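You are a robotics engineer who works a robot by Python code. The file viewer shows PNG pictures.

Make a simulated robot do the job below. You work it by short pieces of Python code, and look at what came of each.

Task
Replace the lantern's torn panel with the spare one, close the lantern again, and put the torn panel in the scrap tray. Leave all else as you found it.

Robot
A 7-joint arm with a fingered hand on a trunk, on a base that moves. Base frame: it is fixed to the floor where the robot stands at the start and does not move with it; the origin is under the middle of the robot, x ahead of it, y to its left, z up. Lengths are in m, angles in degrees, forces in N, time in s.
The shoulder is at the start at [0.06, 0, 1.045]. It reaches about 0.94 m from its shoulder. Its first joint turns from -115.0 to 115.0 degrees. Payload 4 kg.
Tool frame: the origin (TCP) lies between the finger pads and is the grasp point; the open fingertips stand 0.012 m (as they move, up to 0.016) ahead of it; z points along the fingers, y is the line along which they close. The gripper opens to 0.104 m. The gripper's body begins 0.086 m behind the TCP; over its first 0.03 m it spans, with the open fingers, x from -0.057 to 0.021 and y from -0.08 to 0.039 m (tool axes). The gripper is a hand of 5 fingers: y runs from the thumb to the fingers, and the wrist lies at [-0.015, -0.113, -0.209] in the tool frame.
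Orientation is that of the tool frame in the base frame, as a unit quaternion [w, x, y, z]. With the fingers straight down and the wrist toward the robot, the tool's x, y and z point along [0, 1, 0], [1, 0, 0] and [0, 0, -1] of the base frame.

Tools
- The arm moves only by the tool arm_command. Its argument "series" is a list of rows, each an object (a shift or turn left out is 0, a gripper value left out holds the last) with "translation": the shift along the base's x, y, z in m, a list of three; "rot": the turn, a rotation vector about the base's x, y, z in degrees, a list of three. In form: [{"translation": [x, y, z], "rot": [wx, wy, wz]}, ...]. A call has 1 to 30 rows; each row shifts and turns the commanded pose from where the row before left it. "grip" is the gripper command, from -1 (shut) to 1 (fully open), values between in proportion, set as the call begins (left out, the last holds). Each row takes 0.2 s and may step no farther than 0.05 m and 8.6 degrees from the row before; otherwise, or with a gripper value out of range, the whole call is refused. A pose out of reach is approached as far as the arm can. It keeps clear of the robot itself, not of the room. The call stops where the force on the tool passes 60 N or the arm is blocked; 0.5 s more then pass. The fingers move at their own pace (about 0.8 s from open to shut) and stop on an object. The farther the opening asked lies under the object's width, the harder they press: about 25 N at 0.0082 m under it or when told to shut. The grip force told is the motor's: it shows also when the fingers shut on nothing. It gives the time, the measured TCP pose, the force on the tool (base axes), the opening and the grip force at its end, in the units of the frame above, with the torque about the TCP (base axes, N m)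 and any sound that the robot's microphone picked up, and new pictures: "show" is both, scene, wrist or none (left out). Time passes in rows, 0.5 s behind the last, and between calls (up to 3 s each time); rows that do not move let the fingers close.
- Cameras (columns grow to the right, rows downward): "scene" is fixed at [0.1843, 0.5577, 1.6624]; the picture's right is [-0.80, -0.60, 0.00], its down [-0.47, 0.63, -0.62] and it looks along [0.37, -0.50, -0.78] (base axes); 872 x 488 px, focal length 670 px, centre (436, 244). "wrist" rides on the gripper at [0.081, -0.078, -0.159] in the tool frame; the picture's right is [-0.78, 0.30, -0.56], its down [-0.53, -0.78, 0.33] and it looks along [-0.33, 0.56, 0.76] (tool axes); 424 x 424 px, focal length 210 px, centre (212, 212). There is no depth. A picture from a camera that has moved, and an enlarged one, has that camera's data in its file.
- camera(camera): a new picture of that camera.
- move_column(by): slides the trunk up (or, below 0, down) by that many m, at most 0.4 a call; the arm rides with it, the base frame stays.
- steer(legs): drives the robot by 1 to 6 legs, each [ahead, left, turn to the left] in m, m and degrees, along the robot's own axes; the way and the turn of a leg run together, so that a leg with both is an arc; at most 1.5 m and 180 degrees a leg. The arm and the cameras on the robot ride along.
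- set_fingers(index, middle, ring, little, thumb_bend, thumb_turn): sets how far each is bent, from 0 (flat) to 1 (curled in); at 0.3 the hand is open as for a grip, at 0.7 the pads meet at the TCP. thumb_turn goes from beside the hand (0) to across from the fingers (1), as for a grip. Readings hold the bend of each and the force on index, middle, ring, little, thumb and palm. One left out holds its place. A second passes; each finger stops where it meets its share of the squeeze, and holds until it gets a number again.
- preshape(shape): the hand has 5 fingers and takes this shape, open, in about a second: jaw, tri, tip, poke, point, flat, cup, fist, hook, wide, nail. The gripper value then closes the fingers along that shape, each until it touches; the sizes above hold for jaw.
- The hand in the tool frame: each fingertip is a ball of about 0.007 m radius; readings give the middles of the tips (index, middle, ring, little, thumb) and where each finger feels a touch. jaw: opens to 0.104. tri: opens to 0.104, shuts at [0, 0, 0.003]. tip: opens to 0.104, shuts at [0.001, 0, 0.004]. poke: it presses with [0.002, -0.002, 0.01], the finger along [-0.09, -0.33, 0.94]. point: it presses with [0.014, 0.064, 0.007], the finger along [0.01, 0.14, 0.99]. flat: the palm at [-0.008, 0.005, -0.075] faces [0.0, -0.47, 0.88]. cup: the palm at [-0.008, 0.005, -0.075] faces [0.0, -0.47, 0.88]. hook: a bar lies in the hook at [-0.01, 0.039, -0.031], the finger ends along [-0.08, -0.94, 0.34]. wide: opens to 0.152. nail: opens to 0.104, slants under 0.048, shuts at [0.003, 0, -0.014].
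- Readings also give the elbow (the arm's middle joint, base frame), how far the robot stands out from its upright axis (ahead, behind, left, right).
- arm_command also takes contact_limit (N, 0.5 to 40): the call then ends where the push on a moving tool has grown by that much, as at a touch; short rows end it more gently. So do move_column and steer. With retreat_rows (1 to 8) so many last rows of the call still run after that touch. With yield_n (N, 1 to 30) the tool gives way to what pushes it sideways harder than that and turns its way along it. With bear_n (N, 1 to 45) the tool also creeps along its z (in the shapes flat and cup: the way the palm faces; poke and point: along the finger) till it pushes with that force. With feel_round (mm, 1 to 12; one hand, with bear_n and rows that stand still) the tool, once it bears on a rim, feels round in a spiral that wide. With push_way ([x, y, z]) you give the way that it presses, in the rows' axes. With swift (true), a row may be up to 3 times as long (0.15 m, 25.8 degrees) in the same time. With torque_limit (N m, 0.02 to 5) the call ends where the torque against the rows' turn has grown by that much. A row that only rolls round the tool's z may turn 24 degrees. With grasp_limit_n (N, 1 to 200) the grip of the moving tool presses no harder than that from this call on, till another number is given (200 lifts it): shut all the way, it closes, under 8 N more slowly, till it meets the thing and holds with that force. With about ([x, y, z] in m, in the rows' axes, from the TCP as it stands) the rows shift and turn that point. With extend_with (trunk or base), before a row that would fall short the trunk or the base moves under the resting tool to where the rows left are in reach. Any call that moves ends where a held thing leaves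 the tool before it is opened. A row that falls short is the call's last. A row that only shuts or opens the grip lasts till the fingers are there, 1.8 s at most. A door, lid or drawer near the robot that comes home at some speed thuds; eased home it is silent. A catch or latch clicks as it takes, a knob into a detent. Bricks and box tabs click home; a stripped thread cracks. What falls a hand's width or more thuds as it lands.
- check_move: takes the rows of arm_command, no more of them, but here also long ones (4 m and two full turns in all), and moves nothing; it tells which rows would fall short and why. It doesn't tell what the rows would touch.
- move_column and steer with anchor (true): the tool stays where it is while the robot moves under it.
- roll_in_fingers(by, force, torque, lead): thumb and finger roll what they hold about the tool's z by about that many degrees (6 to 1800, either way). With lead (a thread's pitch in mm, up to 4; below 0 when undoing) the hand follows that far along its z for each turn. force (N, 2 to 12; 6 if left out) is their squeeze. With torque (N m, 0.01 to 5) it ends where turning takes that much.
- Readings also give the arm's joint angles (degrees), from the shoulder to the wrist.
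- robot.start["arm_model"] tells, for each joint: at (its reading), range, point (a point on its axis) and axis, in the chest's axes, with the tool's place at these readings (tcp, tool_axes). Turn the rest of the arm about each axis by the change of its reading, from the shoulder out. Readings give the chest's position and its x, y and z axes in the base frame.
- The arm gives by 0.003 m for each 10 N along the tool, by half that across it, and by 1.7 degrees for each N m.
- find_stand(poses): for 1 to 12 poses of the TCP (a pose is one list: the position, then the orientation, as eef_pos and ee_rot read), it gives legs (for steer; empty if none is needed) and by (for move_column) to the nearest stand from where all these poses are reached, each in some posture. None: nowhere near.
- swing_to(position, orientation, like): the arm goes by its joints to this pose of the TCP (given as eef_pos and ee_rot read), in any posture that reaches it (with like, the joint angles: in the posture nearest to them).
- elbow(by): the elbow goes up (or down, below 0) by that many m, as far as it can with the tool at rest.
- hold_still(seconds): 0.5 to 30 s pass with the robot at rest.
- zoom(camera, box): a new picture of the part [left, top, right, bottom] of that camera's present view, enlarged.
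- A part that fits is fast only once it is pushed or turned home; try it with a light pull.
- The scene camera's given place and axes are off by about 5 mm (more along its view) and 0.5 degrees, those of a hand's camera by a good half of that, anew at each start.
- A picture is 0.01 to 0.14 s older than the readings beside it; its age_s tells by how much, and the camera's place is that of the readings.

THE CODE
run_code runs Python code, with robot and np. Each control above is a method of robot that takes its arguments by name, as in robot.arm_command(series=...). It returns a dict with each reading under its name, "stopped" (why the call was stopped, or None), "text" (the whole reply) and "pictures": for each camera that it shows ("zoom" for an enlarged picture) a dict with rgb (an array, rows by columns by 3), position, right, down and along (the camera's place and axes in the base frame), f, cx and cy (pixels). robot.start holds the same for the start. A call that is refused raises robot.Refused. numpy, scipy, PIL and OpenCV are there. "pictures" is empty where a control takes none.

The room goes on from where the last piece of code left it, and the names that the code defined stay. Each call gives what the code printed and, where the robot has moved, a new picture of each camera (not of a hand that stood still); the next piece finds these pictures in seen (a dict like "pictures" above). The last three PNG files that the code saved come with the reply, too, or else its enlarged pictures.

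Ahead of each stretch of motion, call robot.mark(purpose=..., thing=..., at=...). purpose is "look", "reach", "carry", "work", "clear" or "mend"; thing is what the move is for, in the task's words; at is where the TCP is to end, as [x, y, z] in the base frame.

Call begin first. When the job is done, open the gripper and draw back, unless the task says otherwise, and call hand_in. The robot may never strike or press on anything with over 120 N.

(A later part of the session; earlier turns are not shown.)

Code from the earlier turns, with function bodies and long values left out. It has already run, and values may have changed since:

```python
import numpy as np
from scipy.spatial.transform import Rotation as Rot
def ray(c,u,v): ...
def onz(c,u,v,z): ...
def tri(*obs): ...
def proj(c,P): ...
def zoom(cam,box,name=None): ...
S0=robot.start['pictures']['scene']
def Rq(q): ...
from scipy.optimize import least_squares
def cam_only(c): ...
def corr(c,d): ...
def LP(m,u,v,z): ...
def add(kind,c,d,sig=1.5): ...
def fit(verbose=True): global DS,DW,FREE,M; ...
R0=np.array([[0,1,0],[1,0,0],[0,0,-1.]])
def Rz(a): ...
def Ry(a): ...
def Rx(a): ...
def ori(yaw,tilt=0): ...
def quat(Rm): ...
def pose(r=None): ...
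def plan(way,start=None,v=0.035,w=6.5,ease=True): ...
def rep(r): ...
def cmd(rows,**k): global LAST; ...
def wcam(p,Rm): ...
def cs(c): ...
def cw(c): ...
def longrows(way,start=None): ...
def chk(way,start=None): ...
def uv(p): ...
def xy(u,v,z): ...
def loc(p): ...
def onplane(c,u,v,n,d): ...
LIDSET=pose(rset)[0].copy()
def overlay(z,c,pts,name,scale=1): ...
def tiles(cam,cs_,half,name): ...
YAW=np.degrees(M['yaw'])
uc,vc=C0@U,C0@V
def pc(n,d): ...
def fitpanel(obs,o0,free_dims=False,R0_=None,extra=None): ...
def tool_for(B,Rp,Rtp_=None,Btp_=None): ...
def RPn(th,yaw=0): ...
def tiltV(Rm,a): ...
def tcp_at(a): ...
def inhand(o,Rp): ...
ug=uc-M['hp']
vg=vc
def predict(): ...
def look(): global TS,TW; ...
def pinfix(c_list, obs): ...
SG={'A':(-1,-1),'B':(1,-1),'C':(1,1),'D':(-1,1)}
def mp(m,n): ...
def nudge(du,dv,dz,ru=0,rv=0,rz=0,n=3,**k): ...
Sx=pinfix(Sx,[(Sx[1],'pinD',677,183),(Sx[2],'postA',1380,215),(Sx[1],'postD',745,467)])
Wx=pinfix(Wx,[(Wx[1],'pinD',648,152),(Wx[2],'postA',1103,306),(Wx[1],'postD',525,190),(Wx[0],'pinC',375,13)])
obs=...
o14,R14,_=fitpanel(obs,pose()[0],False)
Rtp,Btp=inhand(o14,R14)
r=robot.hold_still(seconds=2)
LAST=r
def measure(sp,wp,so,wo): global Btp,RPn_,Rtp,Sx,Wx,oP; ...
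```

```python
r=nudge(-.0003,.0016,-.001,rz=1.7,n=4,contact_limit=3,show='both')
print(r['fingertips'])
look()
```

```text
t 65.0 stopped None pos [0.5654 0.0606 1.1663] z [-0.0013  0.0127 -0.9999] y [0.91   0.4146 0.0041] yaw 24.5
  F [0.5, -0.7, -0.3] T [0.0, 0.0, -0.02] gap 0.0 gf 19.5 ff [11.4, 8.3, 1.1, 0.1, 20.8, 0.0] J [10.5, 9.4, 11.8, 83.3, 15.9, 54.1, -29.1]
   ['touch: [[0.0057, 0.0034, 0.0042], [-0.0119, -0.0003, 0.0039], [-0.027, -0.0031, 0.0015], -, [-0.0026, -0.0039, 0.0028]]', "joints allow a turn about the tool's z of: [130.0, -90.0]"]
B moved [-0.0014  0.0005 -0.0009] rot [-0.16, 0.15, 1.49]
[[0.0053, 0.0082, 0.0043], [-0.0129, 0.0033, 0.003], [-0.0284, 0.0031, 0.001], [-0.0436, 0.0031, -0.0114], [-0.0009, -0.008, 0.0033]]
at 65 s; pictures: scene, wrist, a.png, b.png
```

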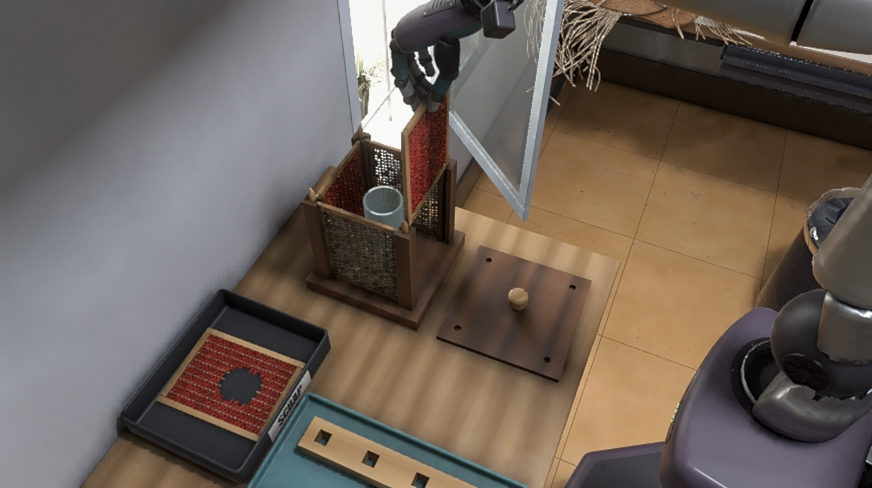

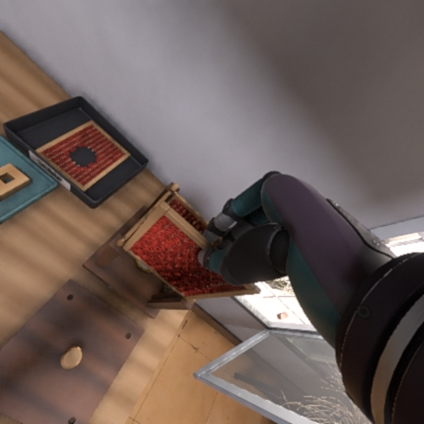

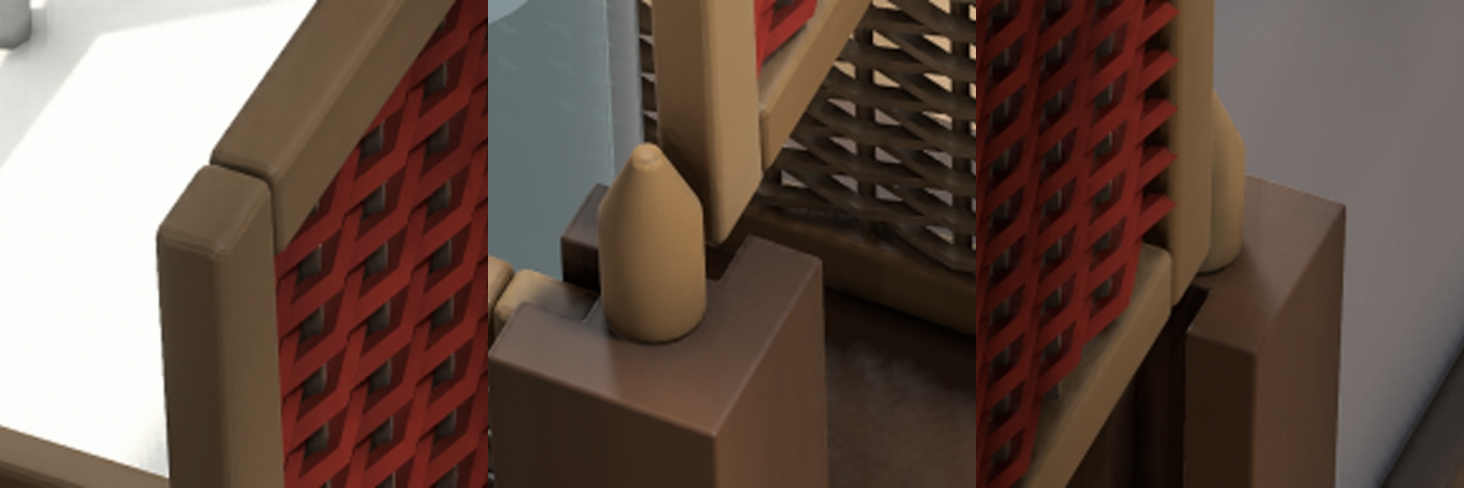

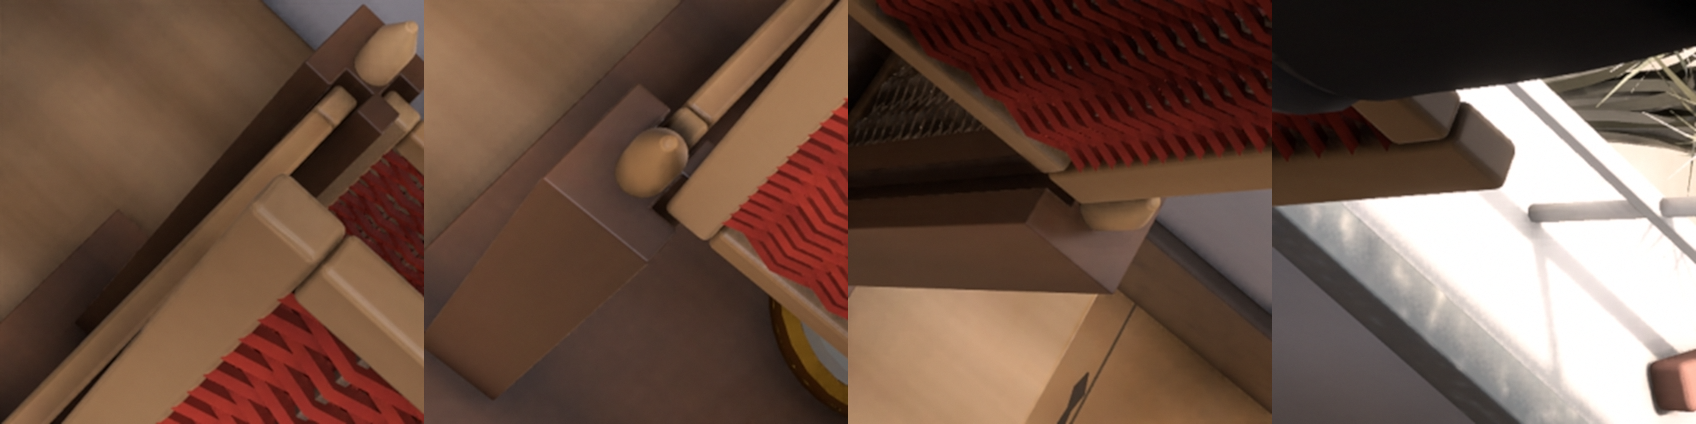

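```python
measure({'pinD':(647,153),'postA':(1345,206),'postD':(715,437)},{'pinD':(667,144),'postA':(1114,294),'postD':(544,181),'pinC':(410,26)},
        {'TPo':(221,259),'TPi':(156,235),'BPo':(720,247),'BMo':(1209,257)},{'TPo':(249,204),'TPi':(282,169),'BPo':(665,208),'BMo':(1081,203),'TMo':(1503,188),'TMi':(1517,147)})
print('D lip out',loc(tri((Sx[1],749,235),(Wx[1],676,224))[0]),'D gb out',loc(tri((Sx[1],717,282),(Wx[1],652,207))[0]))
print('A lip out',loc(tri((Sx[2],1186,328),(Wx[2],1044,188))[0]))
```

```text
view fix deg [ 0.0203  0.0069 -0.0275] [-0.1  1.4  0.4 -0.7 -0.3 -0.7  0.1  0.  -0.2]
view fix deg [-0.0603 -0.1822  0.2425] [ 0.4  0.1  0.9  1.2 -2.3 -1.2  1.  -0.3 -0.4 -1.1  1.4]
dims {'w': 0.1279, 'h': 0.1654, 't': 0.006} rot(UVZ) [-1.6309 -0.5184 -0.4293] res [ 0.9 -1.1 -1.8 -1.  -0.9  1.1 -0.5 -0.3 -1.5  0.9 -0.1 -0.  -0.   1.2
  0.7  0.8 -1.2  1.1 -0.  -1.2]
  TPm [-0.0714  0.0678  1.1672]
  TMm [-0.0723 -0.06    1.1708]
  BPm [-0.0699  0.0631  1.0018]
  BMm [-0.0709 -0.0647  1.0055]
in hand: top [-0.0006 -0.0019 -0.0027] bottom [-0.0075 -0.0021  0.1626] rot [ -2.3959  -0.1908 -12.118 ]
BPo [-0.0731  0.0634  1.0027]
BMo [-0.0741 -0.0641  1.006 ]
D lip out [-0.074   0.0602  1.0015] D gb out [-0.0735  0.065   1.    ]
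A lip out [-0.0748 -0.0579  1.0025]
at 65 s; pictures: none, as the robot has not moved
```

```python
robot.mark(purpose='work',thing="spare panel",at=xy(ug,vg,.994).tolist())
r=nudge(0.0001,.0003,-.015,n=6,contact_limit=3,show='both')
print(r['fingertips'])
look()
```

```text
t 66.6 stopped None pos [0.5633 0.0624 1.1519] z [-0.003   0.0138 -0.9999] y [0.91   0.4146 0.003 ] yaw 24.5
  F [-0.1, 0.0, -0.1] T [0.0, 0.01, 0.02] gap 0.0 gf 20.3 ff [10.9, 7.9, 1.2, 0.0, 20.1, 0.0] J [10.5, 9.5, 11.9, 85.6, 16.4, 51.8, -29.9]
   ['touch: [[0.0057, 0.0044, 0.0036], [-0.0123, 0.0008, 0.0035], [-0.0272, -0.003, 0.0016], -, [-0.0021, -0.0044, 0.0028]]', "joints allow a turn about the tool's z of: [130.0, -100.0]"]
B moved [-0.0019  0.0025 -0.0144] rot [0.08, 0.08, 0.0]
[[0.0053, 0.0082, 0.0043], [-0.0116, 0.0052, 0.004], [-0.0284, 0.0031, 0.001], [-0.0436, 0.0031, -0.0114], [-0.0014, -0.0093, 0.0035]]
at 67 s; pictures: scene, wrist, a.png, b.png
```

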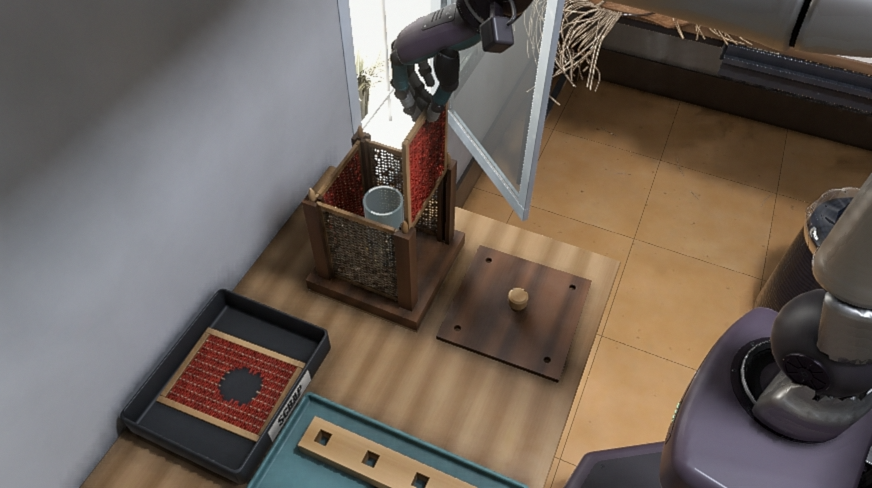

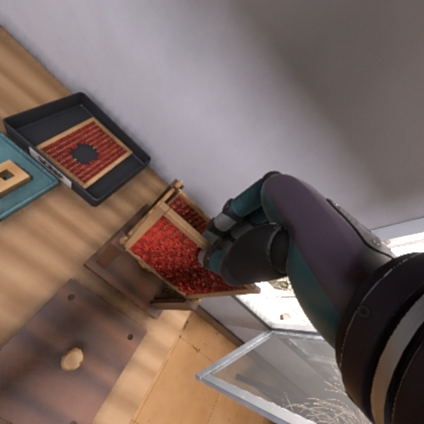

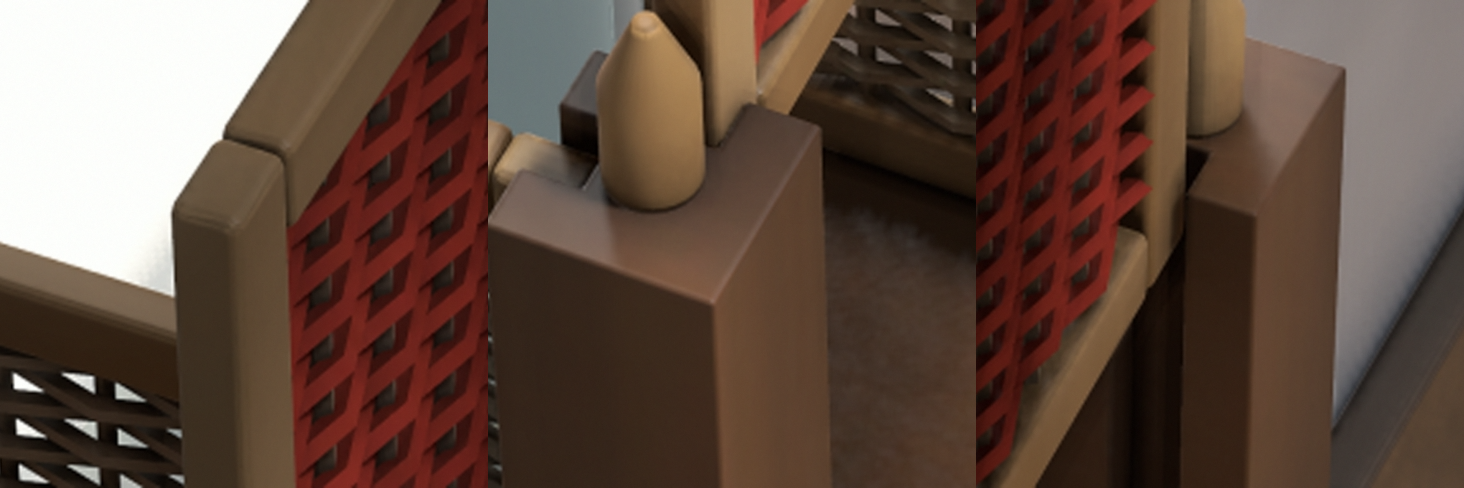

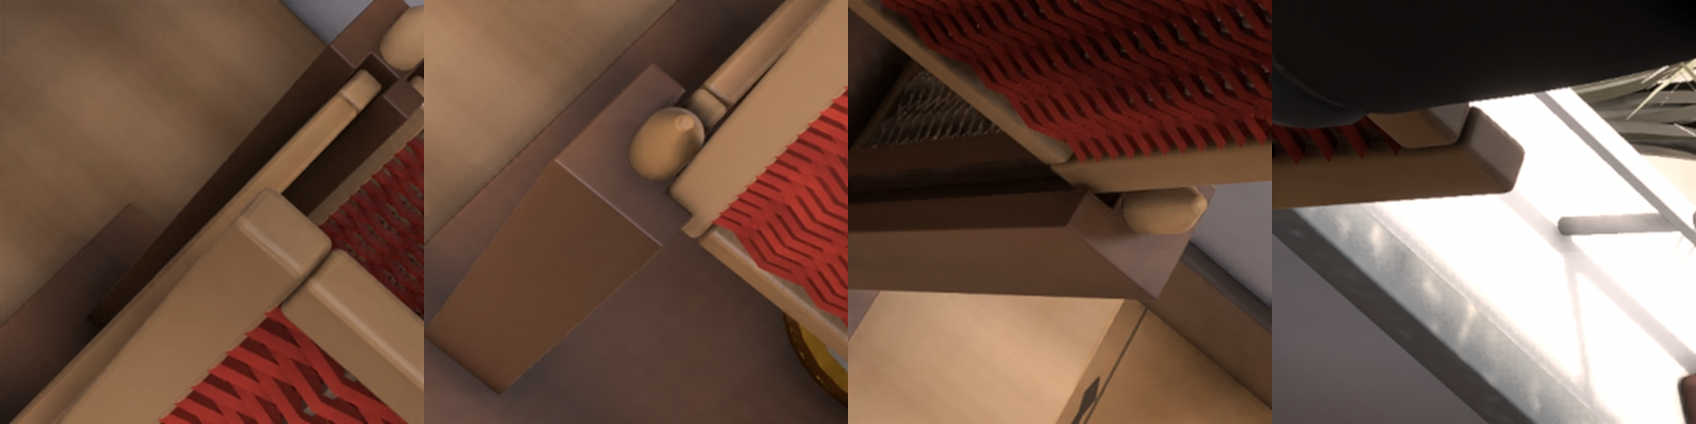

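```python
measure({'pinD':(645,21),'postA':(1346,69),'postD':(714,305)},{'pinD':(684,122),'postA':(1156,301),'postD':(555,160),'pinA':(1199,203)},
        {'TPo':(236,230),'TPi':(171,207)},{'TPo':(236,223),'TPi':(267,185),'BMo':(1089,193),'TMo':(1515,192),'TMi':(1527,151)})
way=[tool_for(xy(ug,vg,.965),RPn(0)),tool_for(xy(ug,vg,.838),RPn(0))]
print([uv(a) for a,b in way],uv(pose()[0]))
rows=plan(way,v=.008,w=.6); print(len(rows))
r=cmd(rows,contact_limit=4,show='both')
print(r['fingertips'])
zoom('scene',[370,120,516,260],'a.png');zoom('wrist',[100,170,280,350],'b.png');
```

```text
view fix deg [0.0392 0.0087 0.0063] [ 0.7  0.6 -0.6  0.8 -0.  -1.5  0.2  0.1  0. ]
view fix deg [ 0.1004  0.1525 -0.0218] [ 1.6  0.9 -0.1 -0.4 -0.9 -0.3 -0.4 -0.2  0.6  0.9 -0.1]
dims {'w': 0.1279, 'h': 0.1654, 't': 0.006} rot(UVZ) [-1.7195 -1.2339  0.3895] res [ 2.   0.8 -0.6  0.7  0.  -0.7  2.  -0.9 -0.2 -0.1 -0.7  1.2  1.1 -1.1]
  TPm [-0.0731  0.0691  1.1535]
  TMm [-0.0723 -0.0587  1.1574]
  BPm [-0.0696  0.0642  0.9882]
  BMm [-0.0687 -0.0636  0.9921]
in hand: top [-0.0016 -0.0013 -0.0036] bottom [-0.0095  0.0007  0.1616] rot [ -2.6454  -0.9608 -11.2942]
[array([ 0.5657, -0.0691,  1.1269]), array([ 0.5657, -0.0691,  0.9999])] [ 0.5631 -0.064   1.1519]
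21
t 73.3 stopped None pos [0.5666 0.0572 1.    ] z [-0.0211  0.0374 -0.9991] y [ 0.9104  0.4137 -0.0038] yaw 24.43
  F [0.4, -0.1, -0.5] T [-0.01, 0.02, 0.02] gap 0.0 gf 20.1 ff [10.9, 6.6, 1.9, 0.1, 19.3, 0.1] J [16.0, 18.4, 17.4, 101.2, 23.0, 30.3, -41.4]
   ['touch: [[0.0062, 0.0042, 0.0032], [-0.0099, 0.0015, 0.0042], [-0.0268, -0.0035, 0.0015], -, [-0.001, -0.0043, 0.0026]]', "joints allow a turn about the tool's z of: [170.0, -130.0]"]
[[0.0053, 0.0082, 0.0043], [-0.0112, 0.0056, 0.004], [-0.0275, 0.0019, 0.0006], [-0.0436, 0.0031, -0.0114], [-0.0003, -0.0099, 0.0032]]
at 73 s; pictures: scene, wrist, a.png, b.png
```

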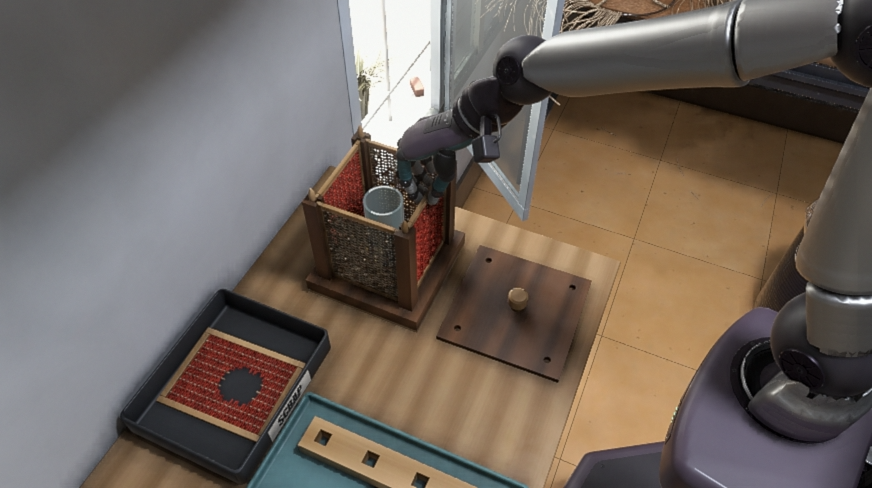

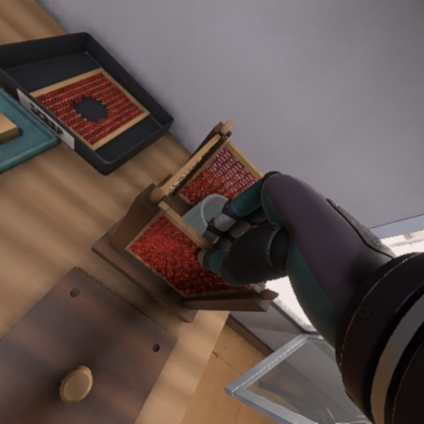

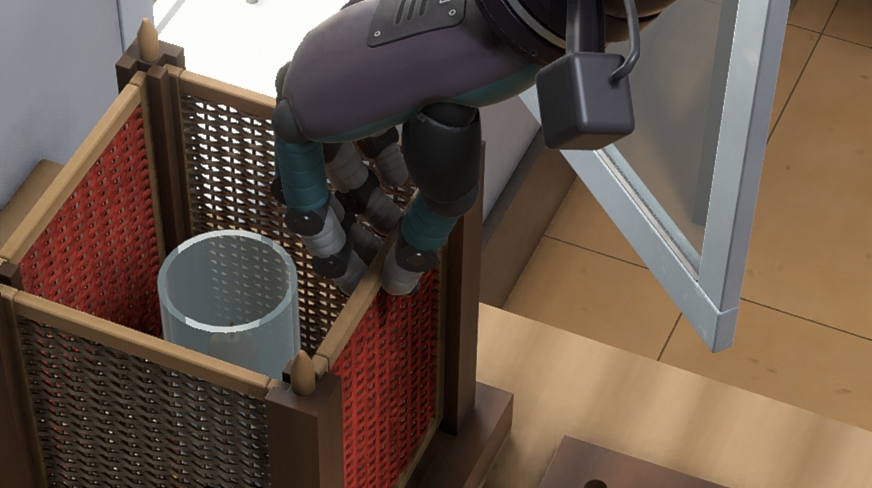

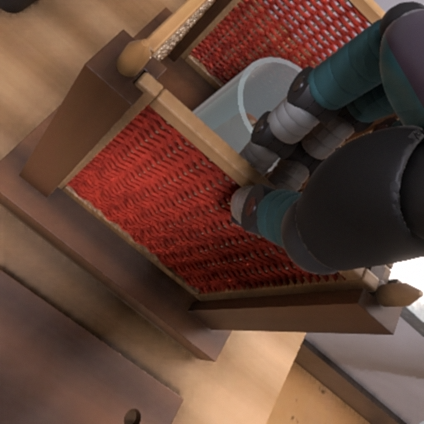

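```python
r=cmd([{'translation':[0,0,-.002]}]*7,contact_limit=3.5,show='both')
zoom('scene',[370,190,450,260],'a.png');zoom('wrist',[120,170,200,250],'b.png');
```

```text
t 75.1 stopped stopped in row 6: the force on the tool changed by as much as was asked; the commanded pose now lies on the row's line, as far along as the tool got pos [0.5665 0.0571 0.9929] z [-0.0211  0.0374 -0.9991] y [ 0.9104  0.4137 -0.0038] yaw 24.43
  F [0.4, 0.3, 0.9] T [-0.03, 0.02, 0.02] gap 0.0 gf 19.3 ff [10.7, 6.7, 2.2, 0.0, 19.6, 0.0] J [16.0, 19.1, 17.6, 101.4, 23.1, 29.4, -41.9]
   ['touch: [[0.0055, 0.0032, 0.0048], [-0.0098, 0.0007, 0.0043], [-0.0279, -0.0037, 0.0007], -, [-0.0014, -0.0044, 0.0027]]', "joints allow a turn about the tool's z of: [170.0, -130.0]", "stopped in row 6: the force on the tool changed by as much as was asked; the commanded pose now lies on the row's line, as far along as the tool got"]
at 75 s; pictures: scene, wrist, a.png, b.png
```

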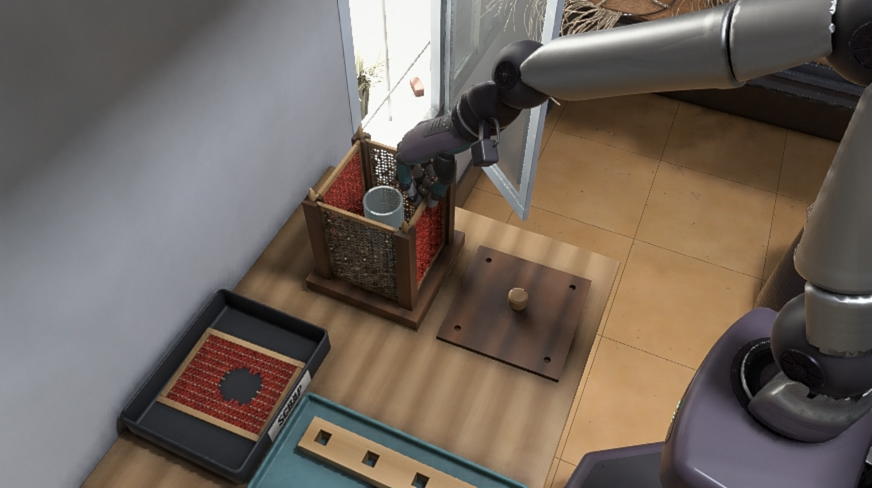

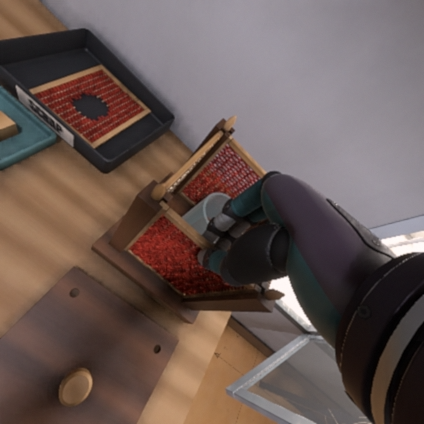

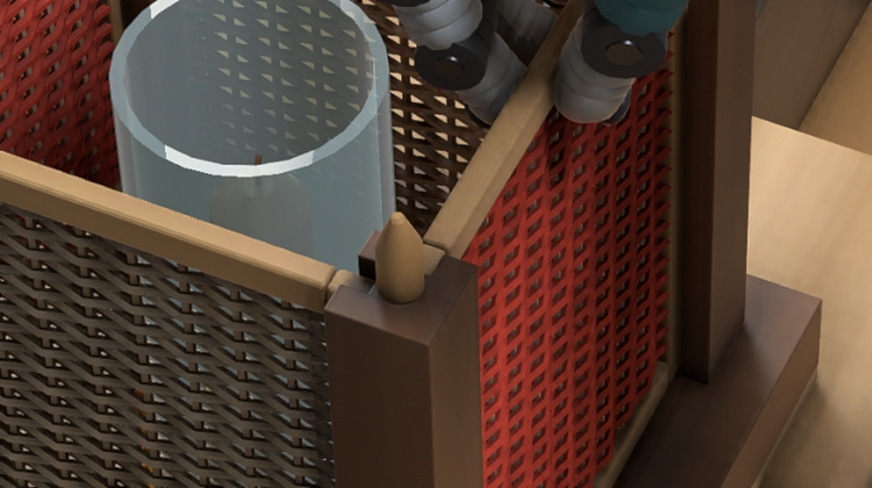

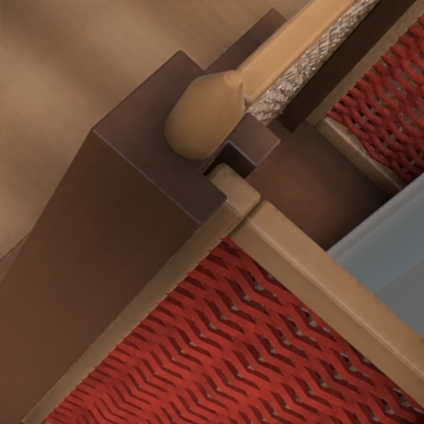

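```python
zL=zoom('scene',[425,240,605,390],'a.png'); zLw=zoom('wrist',[30,260,190,420],'b.png')
```

```text
at 75 s; pictures: a.png, b.png
```

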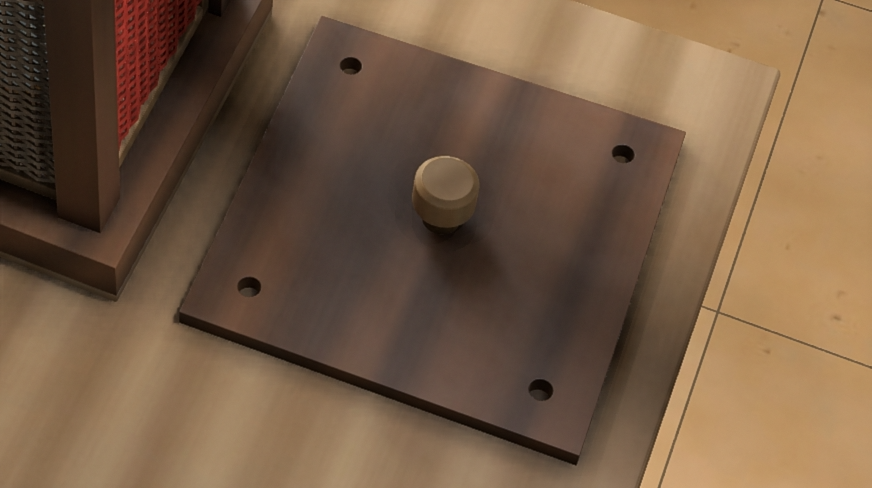

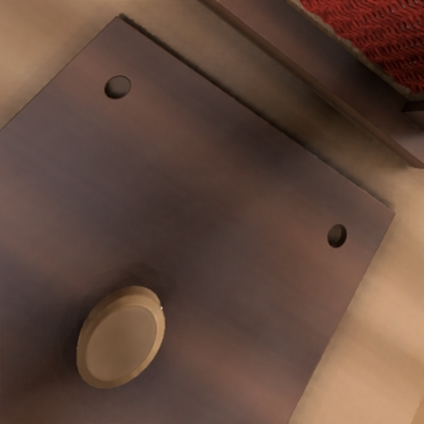

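```python
def lp(n):
    if n=='knobtop': return np.array([0,0,M['kh']])
    a,b=SG[n[-1]]; k=n[:-1]
    h,z={'lid':(M['hl'],0),'lidb':(M['hl'],-.0095),'hole':(M['hp'],0),'holeb':(M['hp'],-.0095)}[k]
    return np.array([a*h,b*h,z])
def fitlid(obs,o0,level=False):
    def un(x): return x[:3],Rz(YAW)@Rot.from_rotvec(x[3:]).as_matrix()
    def res(x):
        o,Rm=un(x); r=[]
        for c,n,u,v,sg in obs: r+=list((proj(c,o+Rm@lp(n))-[u,v])/sg)
        if level: r+=list(x[3:5]/1e-4)
        return np.array(r)
    s=least_squares(res,np.r_[o0,0,0,0],x_scale=.01); o,Rm=un(s.x)
    print('lid',o,'loc',loc(o),'rot',np.degrees(s.x[3:]),'res',np.round(s.fun,1)); return o,Rm
obs=[(cs(zL),n,*q,1.5) for n,q in {'holeB':(350.5,66),'holeA':(623,154),'holeC':(249,287),'holeD':(541,390),'lidB':(322,16),'lidA':(686,132),'lidC':(178,313),'lidD':(579,456),'knobtop':(446,179)}.items()]
obs+=[(cw(zLw),n,*q,1.5) for n,q in {'holeC':(118,87),'holeB':(337,236),'lidC':(120,14),'lidB':(395,213),'knobtop':(121,343)}.items()]
oL,RL=fitlid(obs,xy(.414,-.07,.81),True)
print(LIDSET)
for yaw in (14,40,104):
    Rk=ori(yaw); KG2=oL+[0,0,.025]-Rk@np.array([-.0025,-.002,0])
    print(yaw,KG2)
    chk([(pose()[0]+[0,0,.05],None),(xy(.45,-.07,1.02),Rk),(KG2+[0,0,.06],Rk),(KG2,Rk),(KG2+[0,0,.24],Rk),(np.array([.635,.07,1.07]),Rk),(np.array([.635,.07,1.03]),Rk)])
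```

```text
lid [0.4224 0.0188 0.8101] loc [-0.2188 -0.0042  0.8101] rot [-0.      0.      1.3789] res [ 0.7  0.   0.6  0.4  0.2 -0.2  0.   0.2  0.2 -0.1  0.3  0.4  1.  -1.1
  0.1 -0.2  1.3  0.3  0.1 -1.2  0.3 -0.5 -1.7  0.2  0.7 -0.   0.9 -1.9
 -0.   0. ]
[0.4198 0.0223 0.8338]
14 [0.4237 0.0217 0.8351]
every row is in reach
fingertips at the last pose, as now bent (base frame): [[0.642, 0.077, 1.026], [0.643, 0.061, 1.025], [0.644, 0.044, 1.028], [0.649, 0.029, 1.041], [0.627, 0.068, 1.027]]
40 [0.4223 0.022  0.8351]
every row is in reach
fingertips at the last pose, as now bent (base frame): [[0.639, 0.079, 1.026], [0.647, 0.065, 1.025], [0.655, 0.05, 1.028], [0.666, 0.039, 1.041], [0.629, 0.065, 1.027]]
104 [0.4195 0.0201 0.8351]
every row is in reach
fingertips at the last pose, as now bent (base frame): [[0.629, 0.077, 1.026], [0.645, 0.078, 1.025], [0.663, 0.079, 1.028], [0.677, 0.084, 1.041], [0.638, 0.062, 1.027]]
at 75 s; pictures: scene, wrist
```

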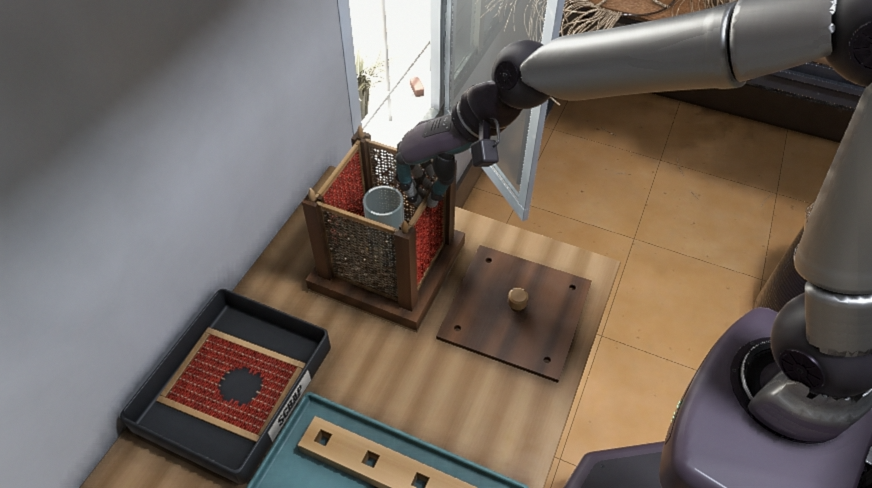

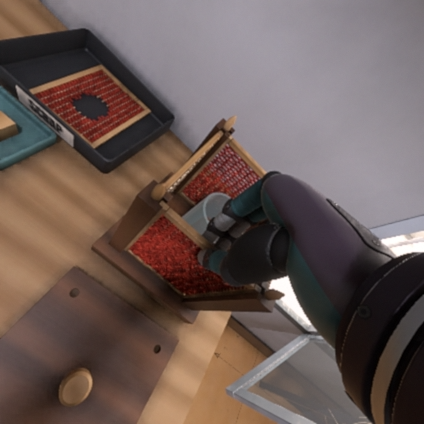

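```python
p,Rm=pose()
robot.mark(purpose='clear',thing="spare panel",at=(p+[0,0,.04]).tolist())
r=cmd([{},{},{'translation':[0,0,.012]},{'translation':[0,0,.026]}],grip=-0.3)
Rk=ori(25); KG2=oL+[0,0,.0248]-Rk@np.array([-.0025,-.002,0])
robot.mark(purpose='reach',thing="lantern's lid (knob)",at=KG2.tolist())
way=[(xy(.50,-.07,1.04),Rk),(xy(.43,-.072,.98),Rk),(KG2+[0,0,.07],Rk),(KG2+[0,0,.03],Rk)]
r=cmd(plan(way,v=.03),grip=0.2,show='both')
zL2=zoom('scene',[425,220,605,390],'a.png'); zLw2=zoom('wrist',[130,190,290,350],'b.png')
p,Rm=pose(); print(p-KG2)
overlay(zLw2,cw(zLw2),[oL+RL@lp('knobtop')],'b.png',2)
zoom('scene',[296,122,476,330],'c.png');
```

```text
t 77.4 stopped None pos [0.5664 0.0572 1.0296] z [-0.0249  0.0351 -0.9991] y [ 0.911   0.4122 -0.0082] yaw 24.33
  F [-0.8, 0.1, -0.4] T [0.0, 0.01, -0.01] gap 0.0372 gf 0.1 ff [0.0, 0.0, 0.0, 0.0, 0.2, 0.1] J [15.4, 16.1, 16.5, 98.4, 21.5, 35.1, -38.7]
   ["joints allow a turn about the tool's z of: [160.0, -120.0]"]
t 81.0 stopped None pos [0.4243 0.0229 0.8661] z [ 0.0011  0.0017 -1.    ] y [0.9051 0.4252 0.0017] yaw 25.16
  F [0.3, -0.2, -0.1] T [0.0, 0.01, 0.05] gap 0.0602 gf 0.1 ff [0.1, 0.0, 0.0, 0.0, 0.0, 0.0] J [27.3, 17.4, 20.1, 134.3, 98.0, 14.4, -128.8]
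   ["joints allow a turn about the tool's z of: [0.0, -210.0]"]
[0.0011 0.001  0.0312]
at 81 s; pictures: scene, wrist, a.png, b.png, c.png
```

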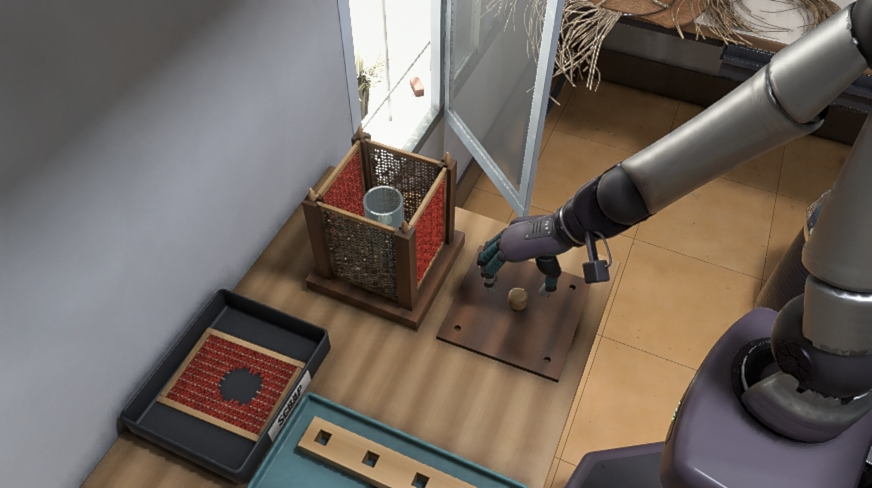

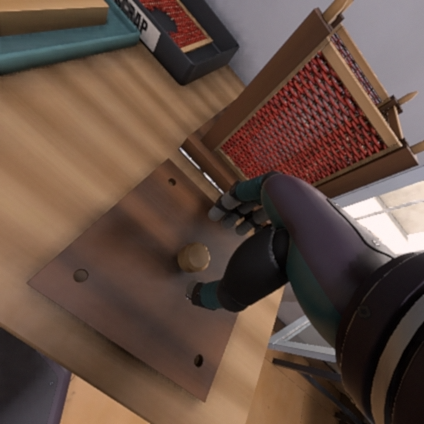

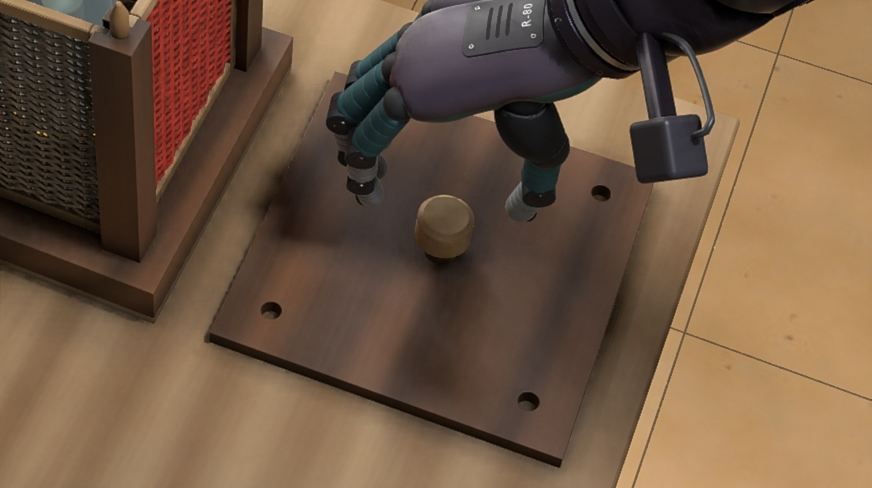

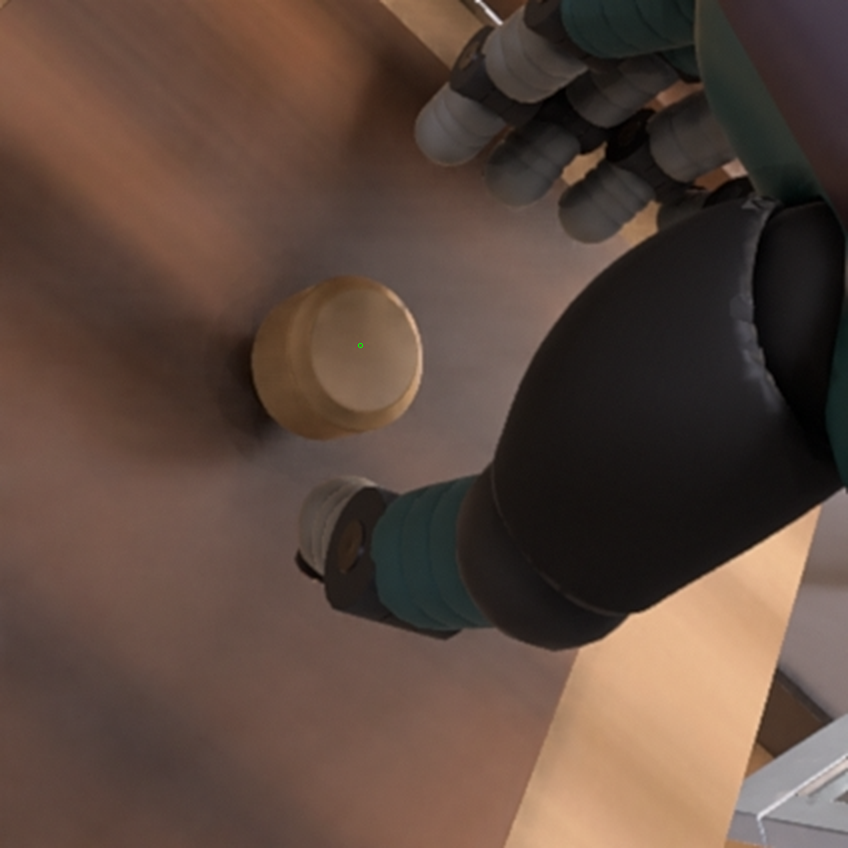

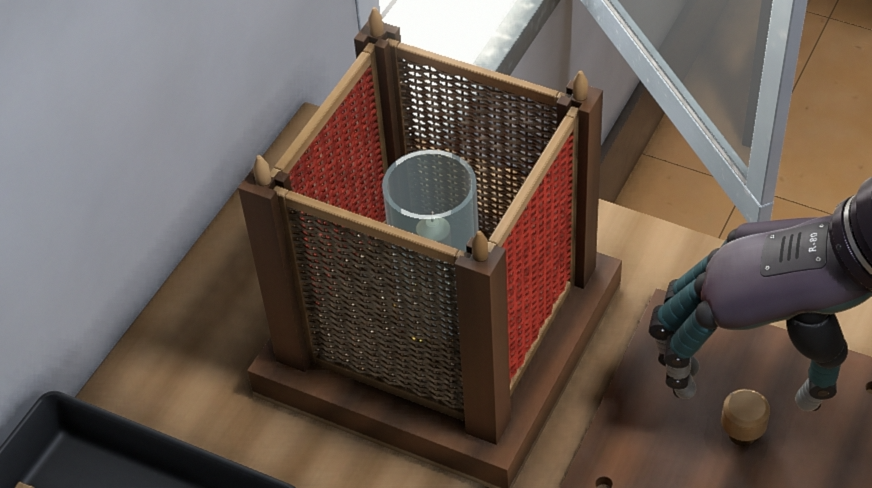

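```python
kt=onz(cw(zLw2),182.3,174.8,oL[2]+M['kh']); print(kt-(oL+[0,0,M['kh']]))
KG3=KG2+.7*(kt-(oL+[0,0,M['kh']]))
chk([(KG3,Rk)])
r=cmd(plan([(KG3,Rk)],v=.015))
r=cmd([{}],grip=-1,grasp_limit_n=20)
print(r['fingertips'])
robot.mark(purpose='carry',thing="lantern's lid",at=[.635,.073,1.035])
r=cmd([{'translation':[0,0,.008]},{'translation':[0,0,.016]},{'translation':[0,0,.02]}],show='both')
zL3=zoom('scene',[425,210,615,390],'a.png'); zLw3=zoom('wrist',[10,140,290,420],'b.png')
```

```text
[ 0.0003 -0.0012  0.    ]
every row is in reach
fingertips at the last pose, as now bent (base frame): [[0.455, 0.042, 0.831], [0.462, 0.026, 0.831], [0.469, 0.011, 0.834], [0.478, -0.001, 0.846], [0.388, 0.004, 0.832]]
t 82.2 stopped None pos [0.4237 0.0216 0.8343] z [ 0.  0. -1.] y [0.9051 0.4252 0.    ] yaw 25.16
  F [0.4, 0.9, 0.1] T [0.0, 0.02, 0.01] gap 0.0602 gf 0.1 ff [0.0, 0.0, 0.0, 0.0, 0.0, 0.0] J [21.1, 23.3, 13.1, 134.7, 118.7, 17.7, -151.0]
   ["joints allow a turn about the tool's z of: [0.0, 0.0]"]
t 84.6 stopped None pos [0.4233 0.0217 0.8347] z [ 0.0011  0.0017 -1.    ] y [0.9051 0.4252 0.0017] yaw 25.16
  F [-1.1, 0.9, 0.3] T [0.0, -0.05, 0.03] gap 0.021 gf 16.2 ff [8.7, 3.5, 0.0, 0.1, 13.2, 0.0] J [21.1, 23.3, 13.1, 134.8, 118.7, 17.8, -151.0]
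   ['mean force: [0.09, 0.11, 0.15]', 'touch: [[0.0039, 0.0113, 0.0034], [-0.0089, 0.0109, 0.0038], -, -, [-0.0003, -0.0169, 0.0037]]', "joints allow a turn about the tool's z of: [0.0, 0.0]"]
[[0.0064, 0.0156, 0.004], [-0.011, 0.0161, 0.0039], [-0.0287, 0.0098, 0.0001], [-0.0437, 0.0121, -0.0123], [0.0, -0.0221, 0.0034]]
t 86.3 stopped None pos [0.426  0.0206 0.8787] z [ 0.0011  0.0017 -1.    ] y [0.9051 0.4252 0.0017] yaw 25.16
  F [0.6, 0.0, -2.5] T [0.0, -0.04, 0.0] gap 0.0178 gf 20.0 ff [11.4, 4.8, 0.0, 0.0, 17.1, 0.0] J [30.9, 15.0, 23.6, 134.1, 87.0, 14.3, -117.6]
   ['touch: [[0.0054, 0.0118, 0.0038], [-0.0092, 0.0123, 0.0044], -, -, [-0.0013, -0.015, 0.0029]]', "joints allow a turn about the tool's z of: [0.0, -210.0]"]
at 86 s; pictures: scene, wrist, a.png, b.png
```

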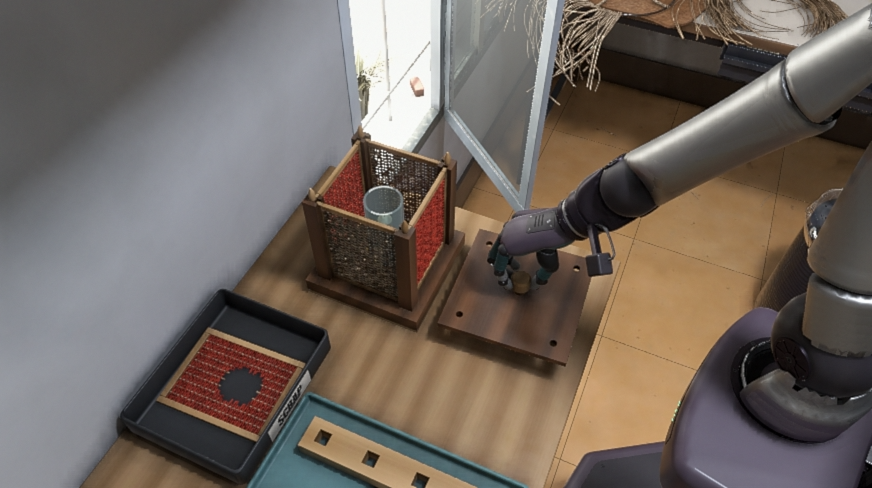

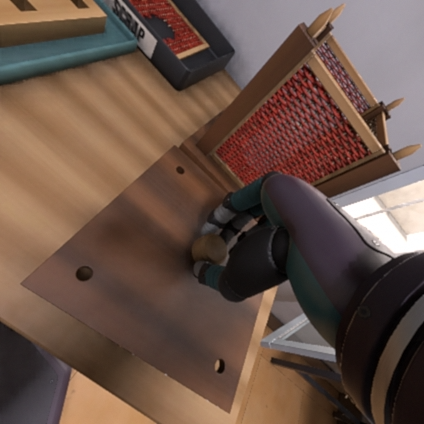

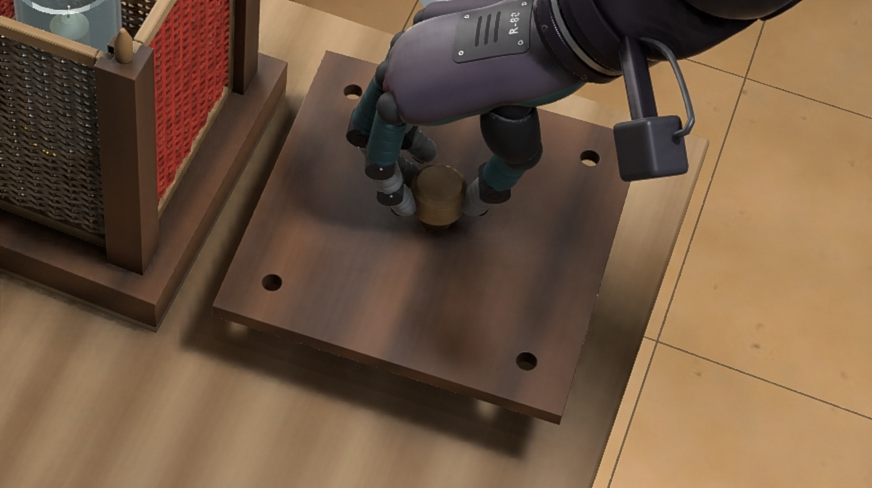

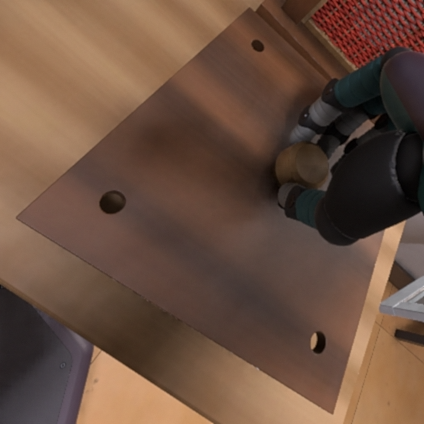

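```python
obs=[(cs(zL3),n,*q,1.5) for n,q in {'holeB':(352.5,92),'holeA':(590,157),'holeC':(272,283),'holeD':(526.5,361),'lidB':(327,50),'lidC':(212,307),'lidD':(561,416)}.items()]
obs+=[(cw(zLw3),n,*q,1.2) for n,q in {'holeC':(258,46),'holeD':(112.5,202),'holeA':(318,342.5),'lidC':(251,8),'lidD':(15,217),'lidA':(333,414)}.items()]
oL3,RL3=fitlid(obs,xy(.414,-.07,.854))
def lidinhand(o,Rl):
    global Rtl,Otl
    p,Rm=pose(); Rtl=Rm.T@Rl; Otl=Rm.T@(o-p); print('lid in hand',Otl,np.degrees(Rot.from_matrix(R0@Rtl).as_rotvec()))
lidinhand(oL3,RL3)
```

```text
lid [0.4232 0.0175 0.8528] loc [-0.2183 -0.0056  0.8528] rot [-0.983   1.4602  2.9309] res [ 0.2 -0.2 -0.2  0.3 -0.4 -0.3 -0.6 -0.1 -0.5  0.1  0.  -0.8 -0.3 -0.5
 -0.7  0.1 -0.3  0.  -0.   0.2 -1.4 -0.3  0.3  0.3 -0.2  0.6]
lid in hand [-0.0016 -0.0039  0.0259] [-0.8901  1.6506 -9.4313]
at 86 s; pictures: none, as the robot has not moved
```

```python
def tool_lid(o,Rl):
    Rt=Rl@Rtl.T; return np.array(o)-Rt@Otl,Rt
RLg=Rz(YAW)
way=[tool_lid(xy(.42,-.074,.99),RLg),tool_lid(xy(.455,-.073,1.058),RLg),tool_lid(xy(.58,vc,1.062),RLg),tool_lid(xy(uc,vc,1.048),RLg),tool_lid(xy(uc,vc,1.038),RLg)]
chk(way)
rows=plan(way,v=.026); print(len(rows))
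r=cmd(rows,show='both')
def looklid():
    global LS,LW
    p,Rm=pose(); o=p+Rm@Otl; Rl=Rm@Rtl
    sc=cs(S0); wc=cw(wcam(p,Rm))
    LS=tiles('scene',[tuple(np.round(proj(sc,o+Rl@lp(n)+[0,0,-.012])).astype(int).tolist()) for n in ('holeC','holeD','holeA')],27,'a.png')
    LW=tiles('wrist',[tuple(np.round(proj(wc,o+Rl@lp(n))).astype(int).tolist()) for n in ('holeC','holeD','holeA')],32,'b.png')
looklid()
```

```text
every row is in reach
fingertips at the last pose, as now bent (base frame): [[0.647, 0.086, 1.06], [0.653, 0.07, 1.06], [0.654, 0.051, 1.064], [0.661, 0.038, 1.076], [0.615, 0.066, 1.061]]
17
t 90.8 stopped None pos [0.6351 0.0738 1.0632] z [ 0.0178  0.0265 -0.9995] y [0.9258 0.3771 0.0265] yaw 22.19
  F [0.1, 0.2, -2.3] T [0.0, 0.0, -0.01] gap 0.0179 gf 19.9 ff [13.3, 6.2, 0.0, 0.0, 16.9, 0.1] J [16.0, 23.9, 23.8, 84.0, 5.4, 37.5, -22.1]
   ['touch: [[0.0035, 0.0114, 0.0034], [-0.0091, 0.0116, 0.0035], -, -, [0.0009, -0.0157, 0.0028]]', "joints allow a turn about the tool's z of: [140.0, -100.0]"]
at 91 s; pictures: scene, wrist, a.png, b.png
```

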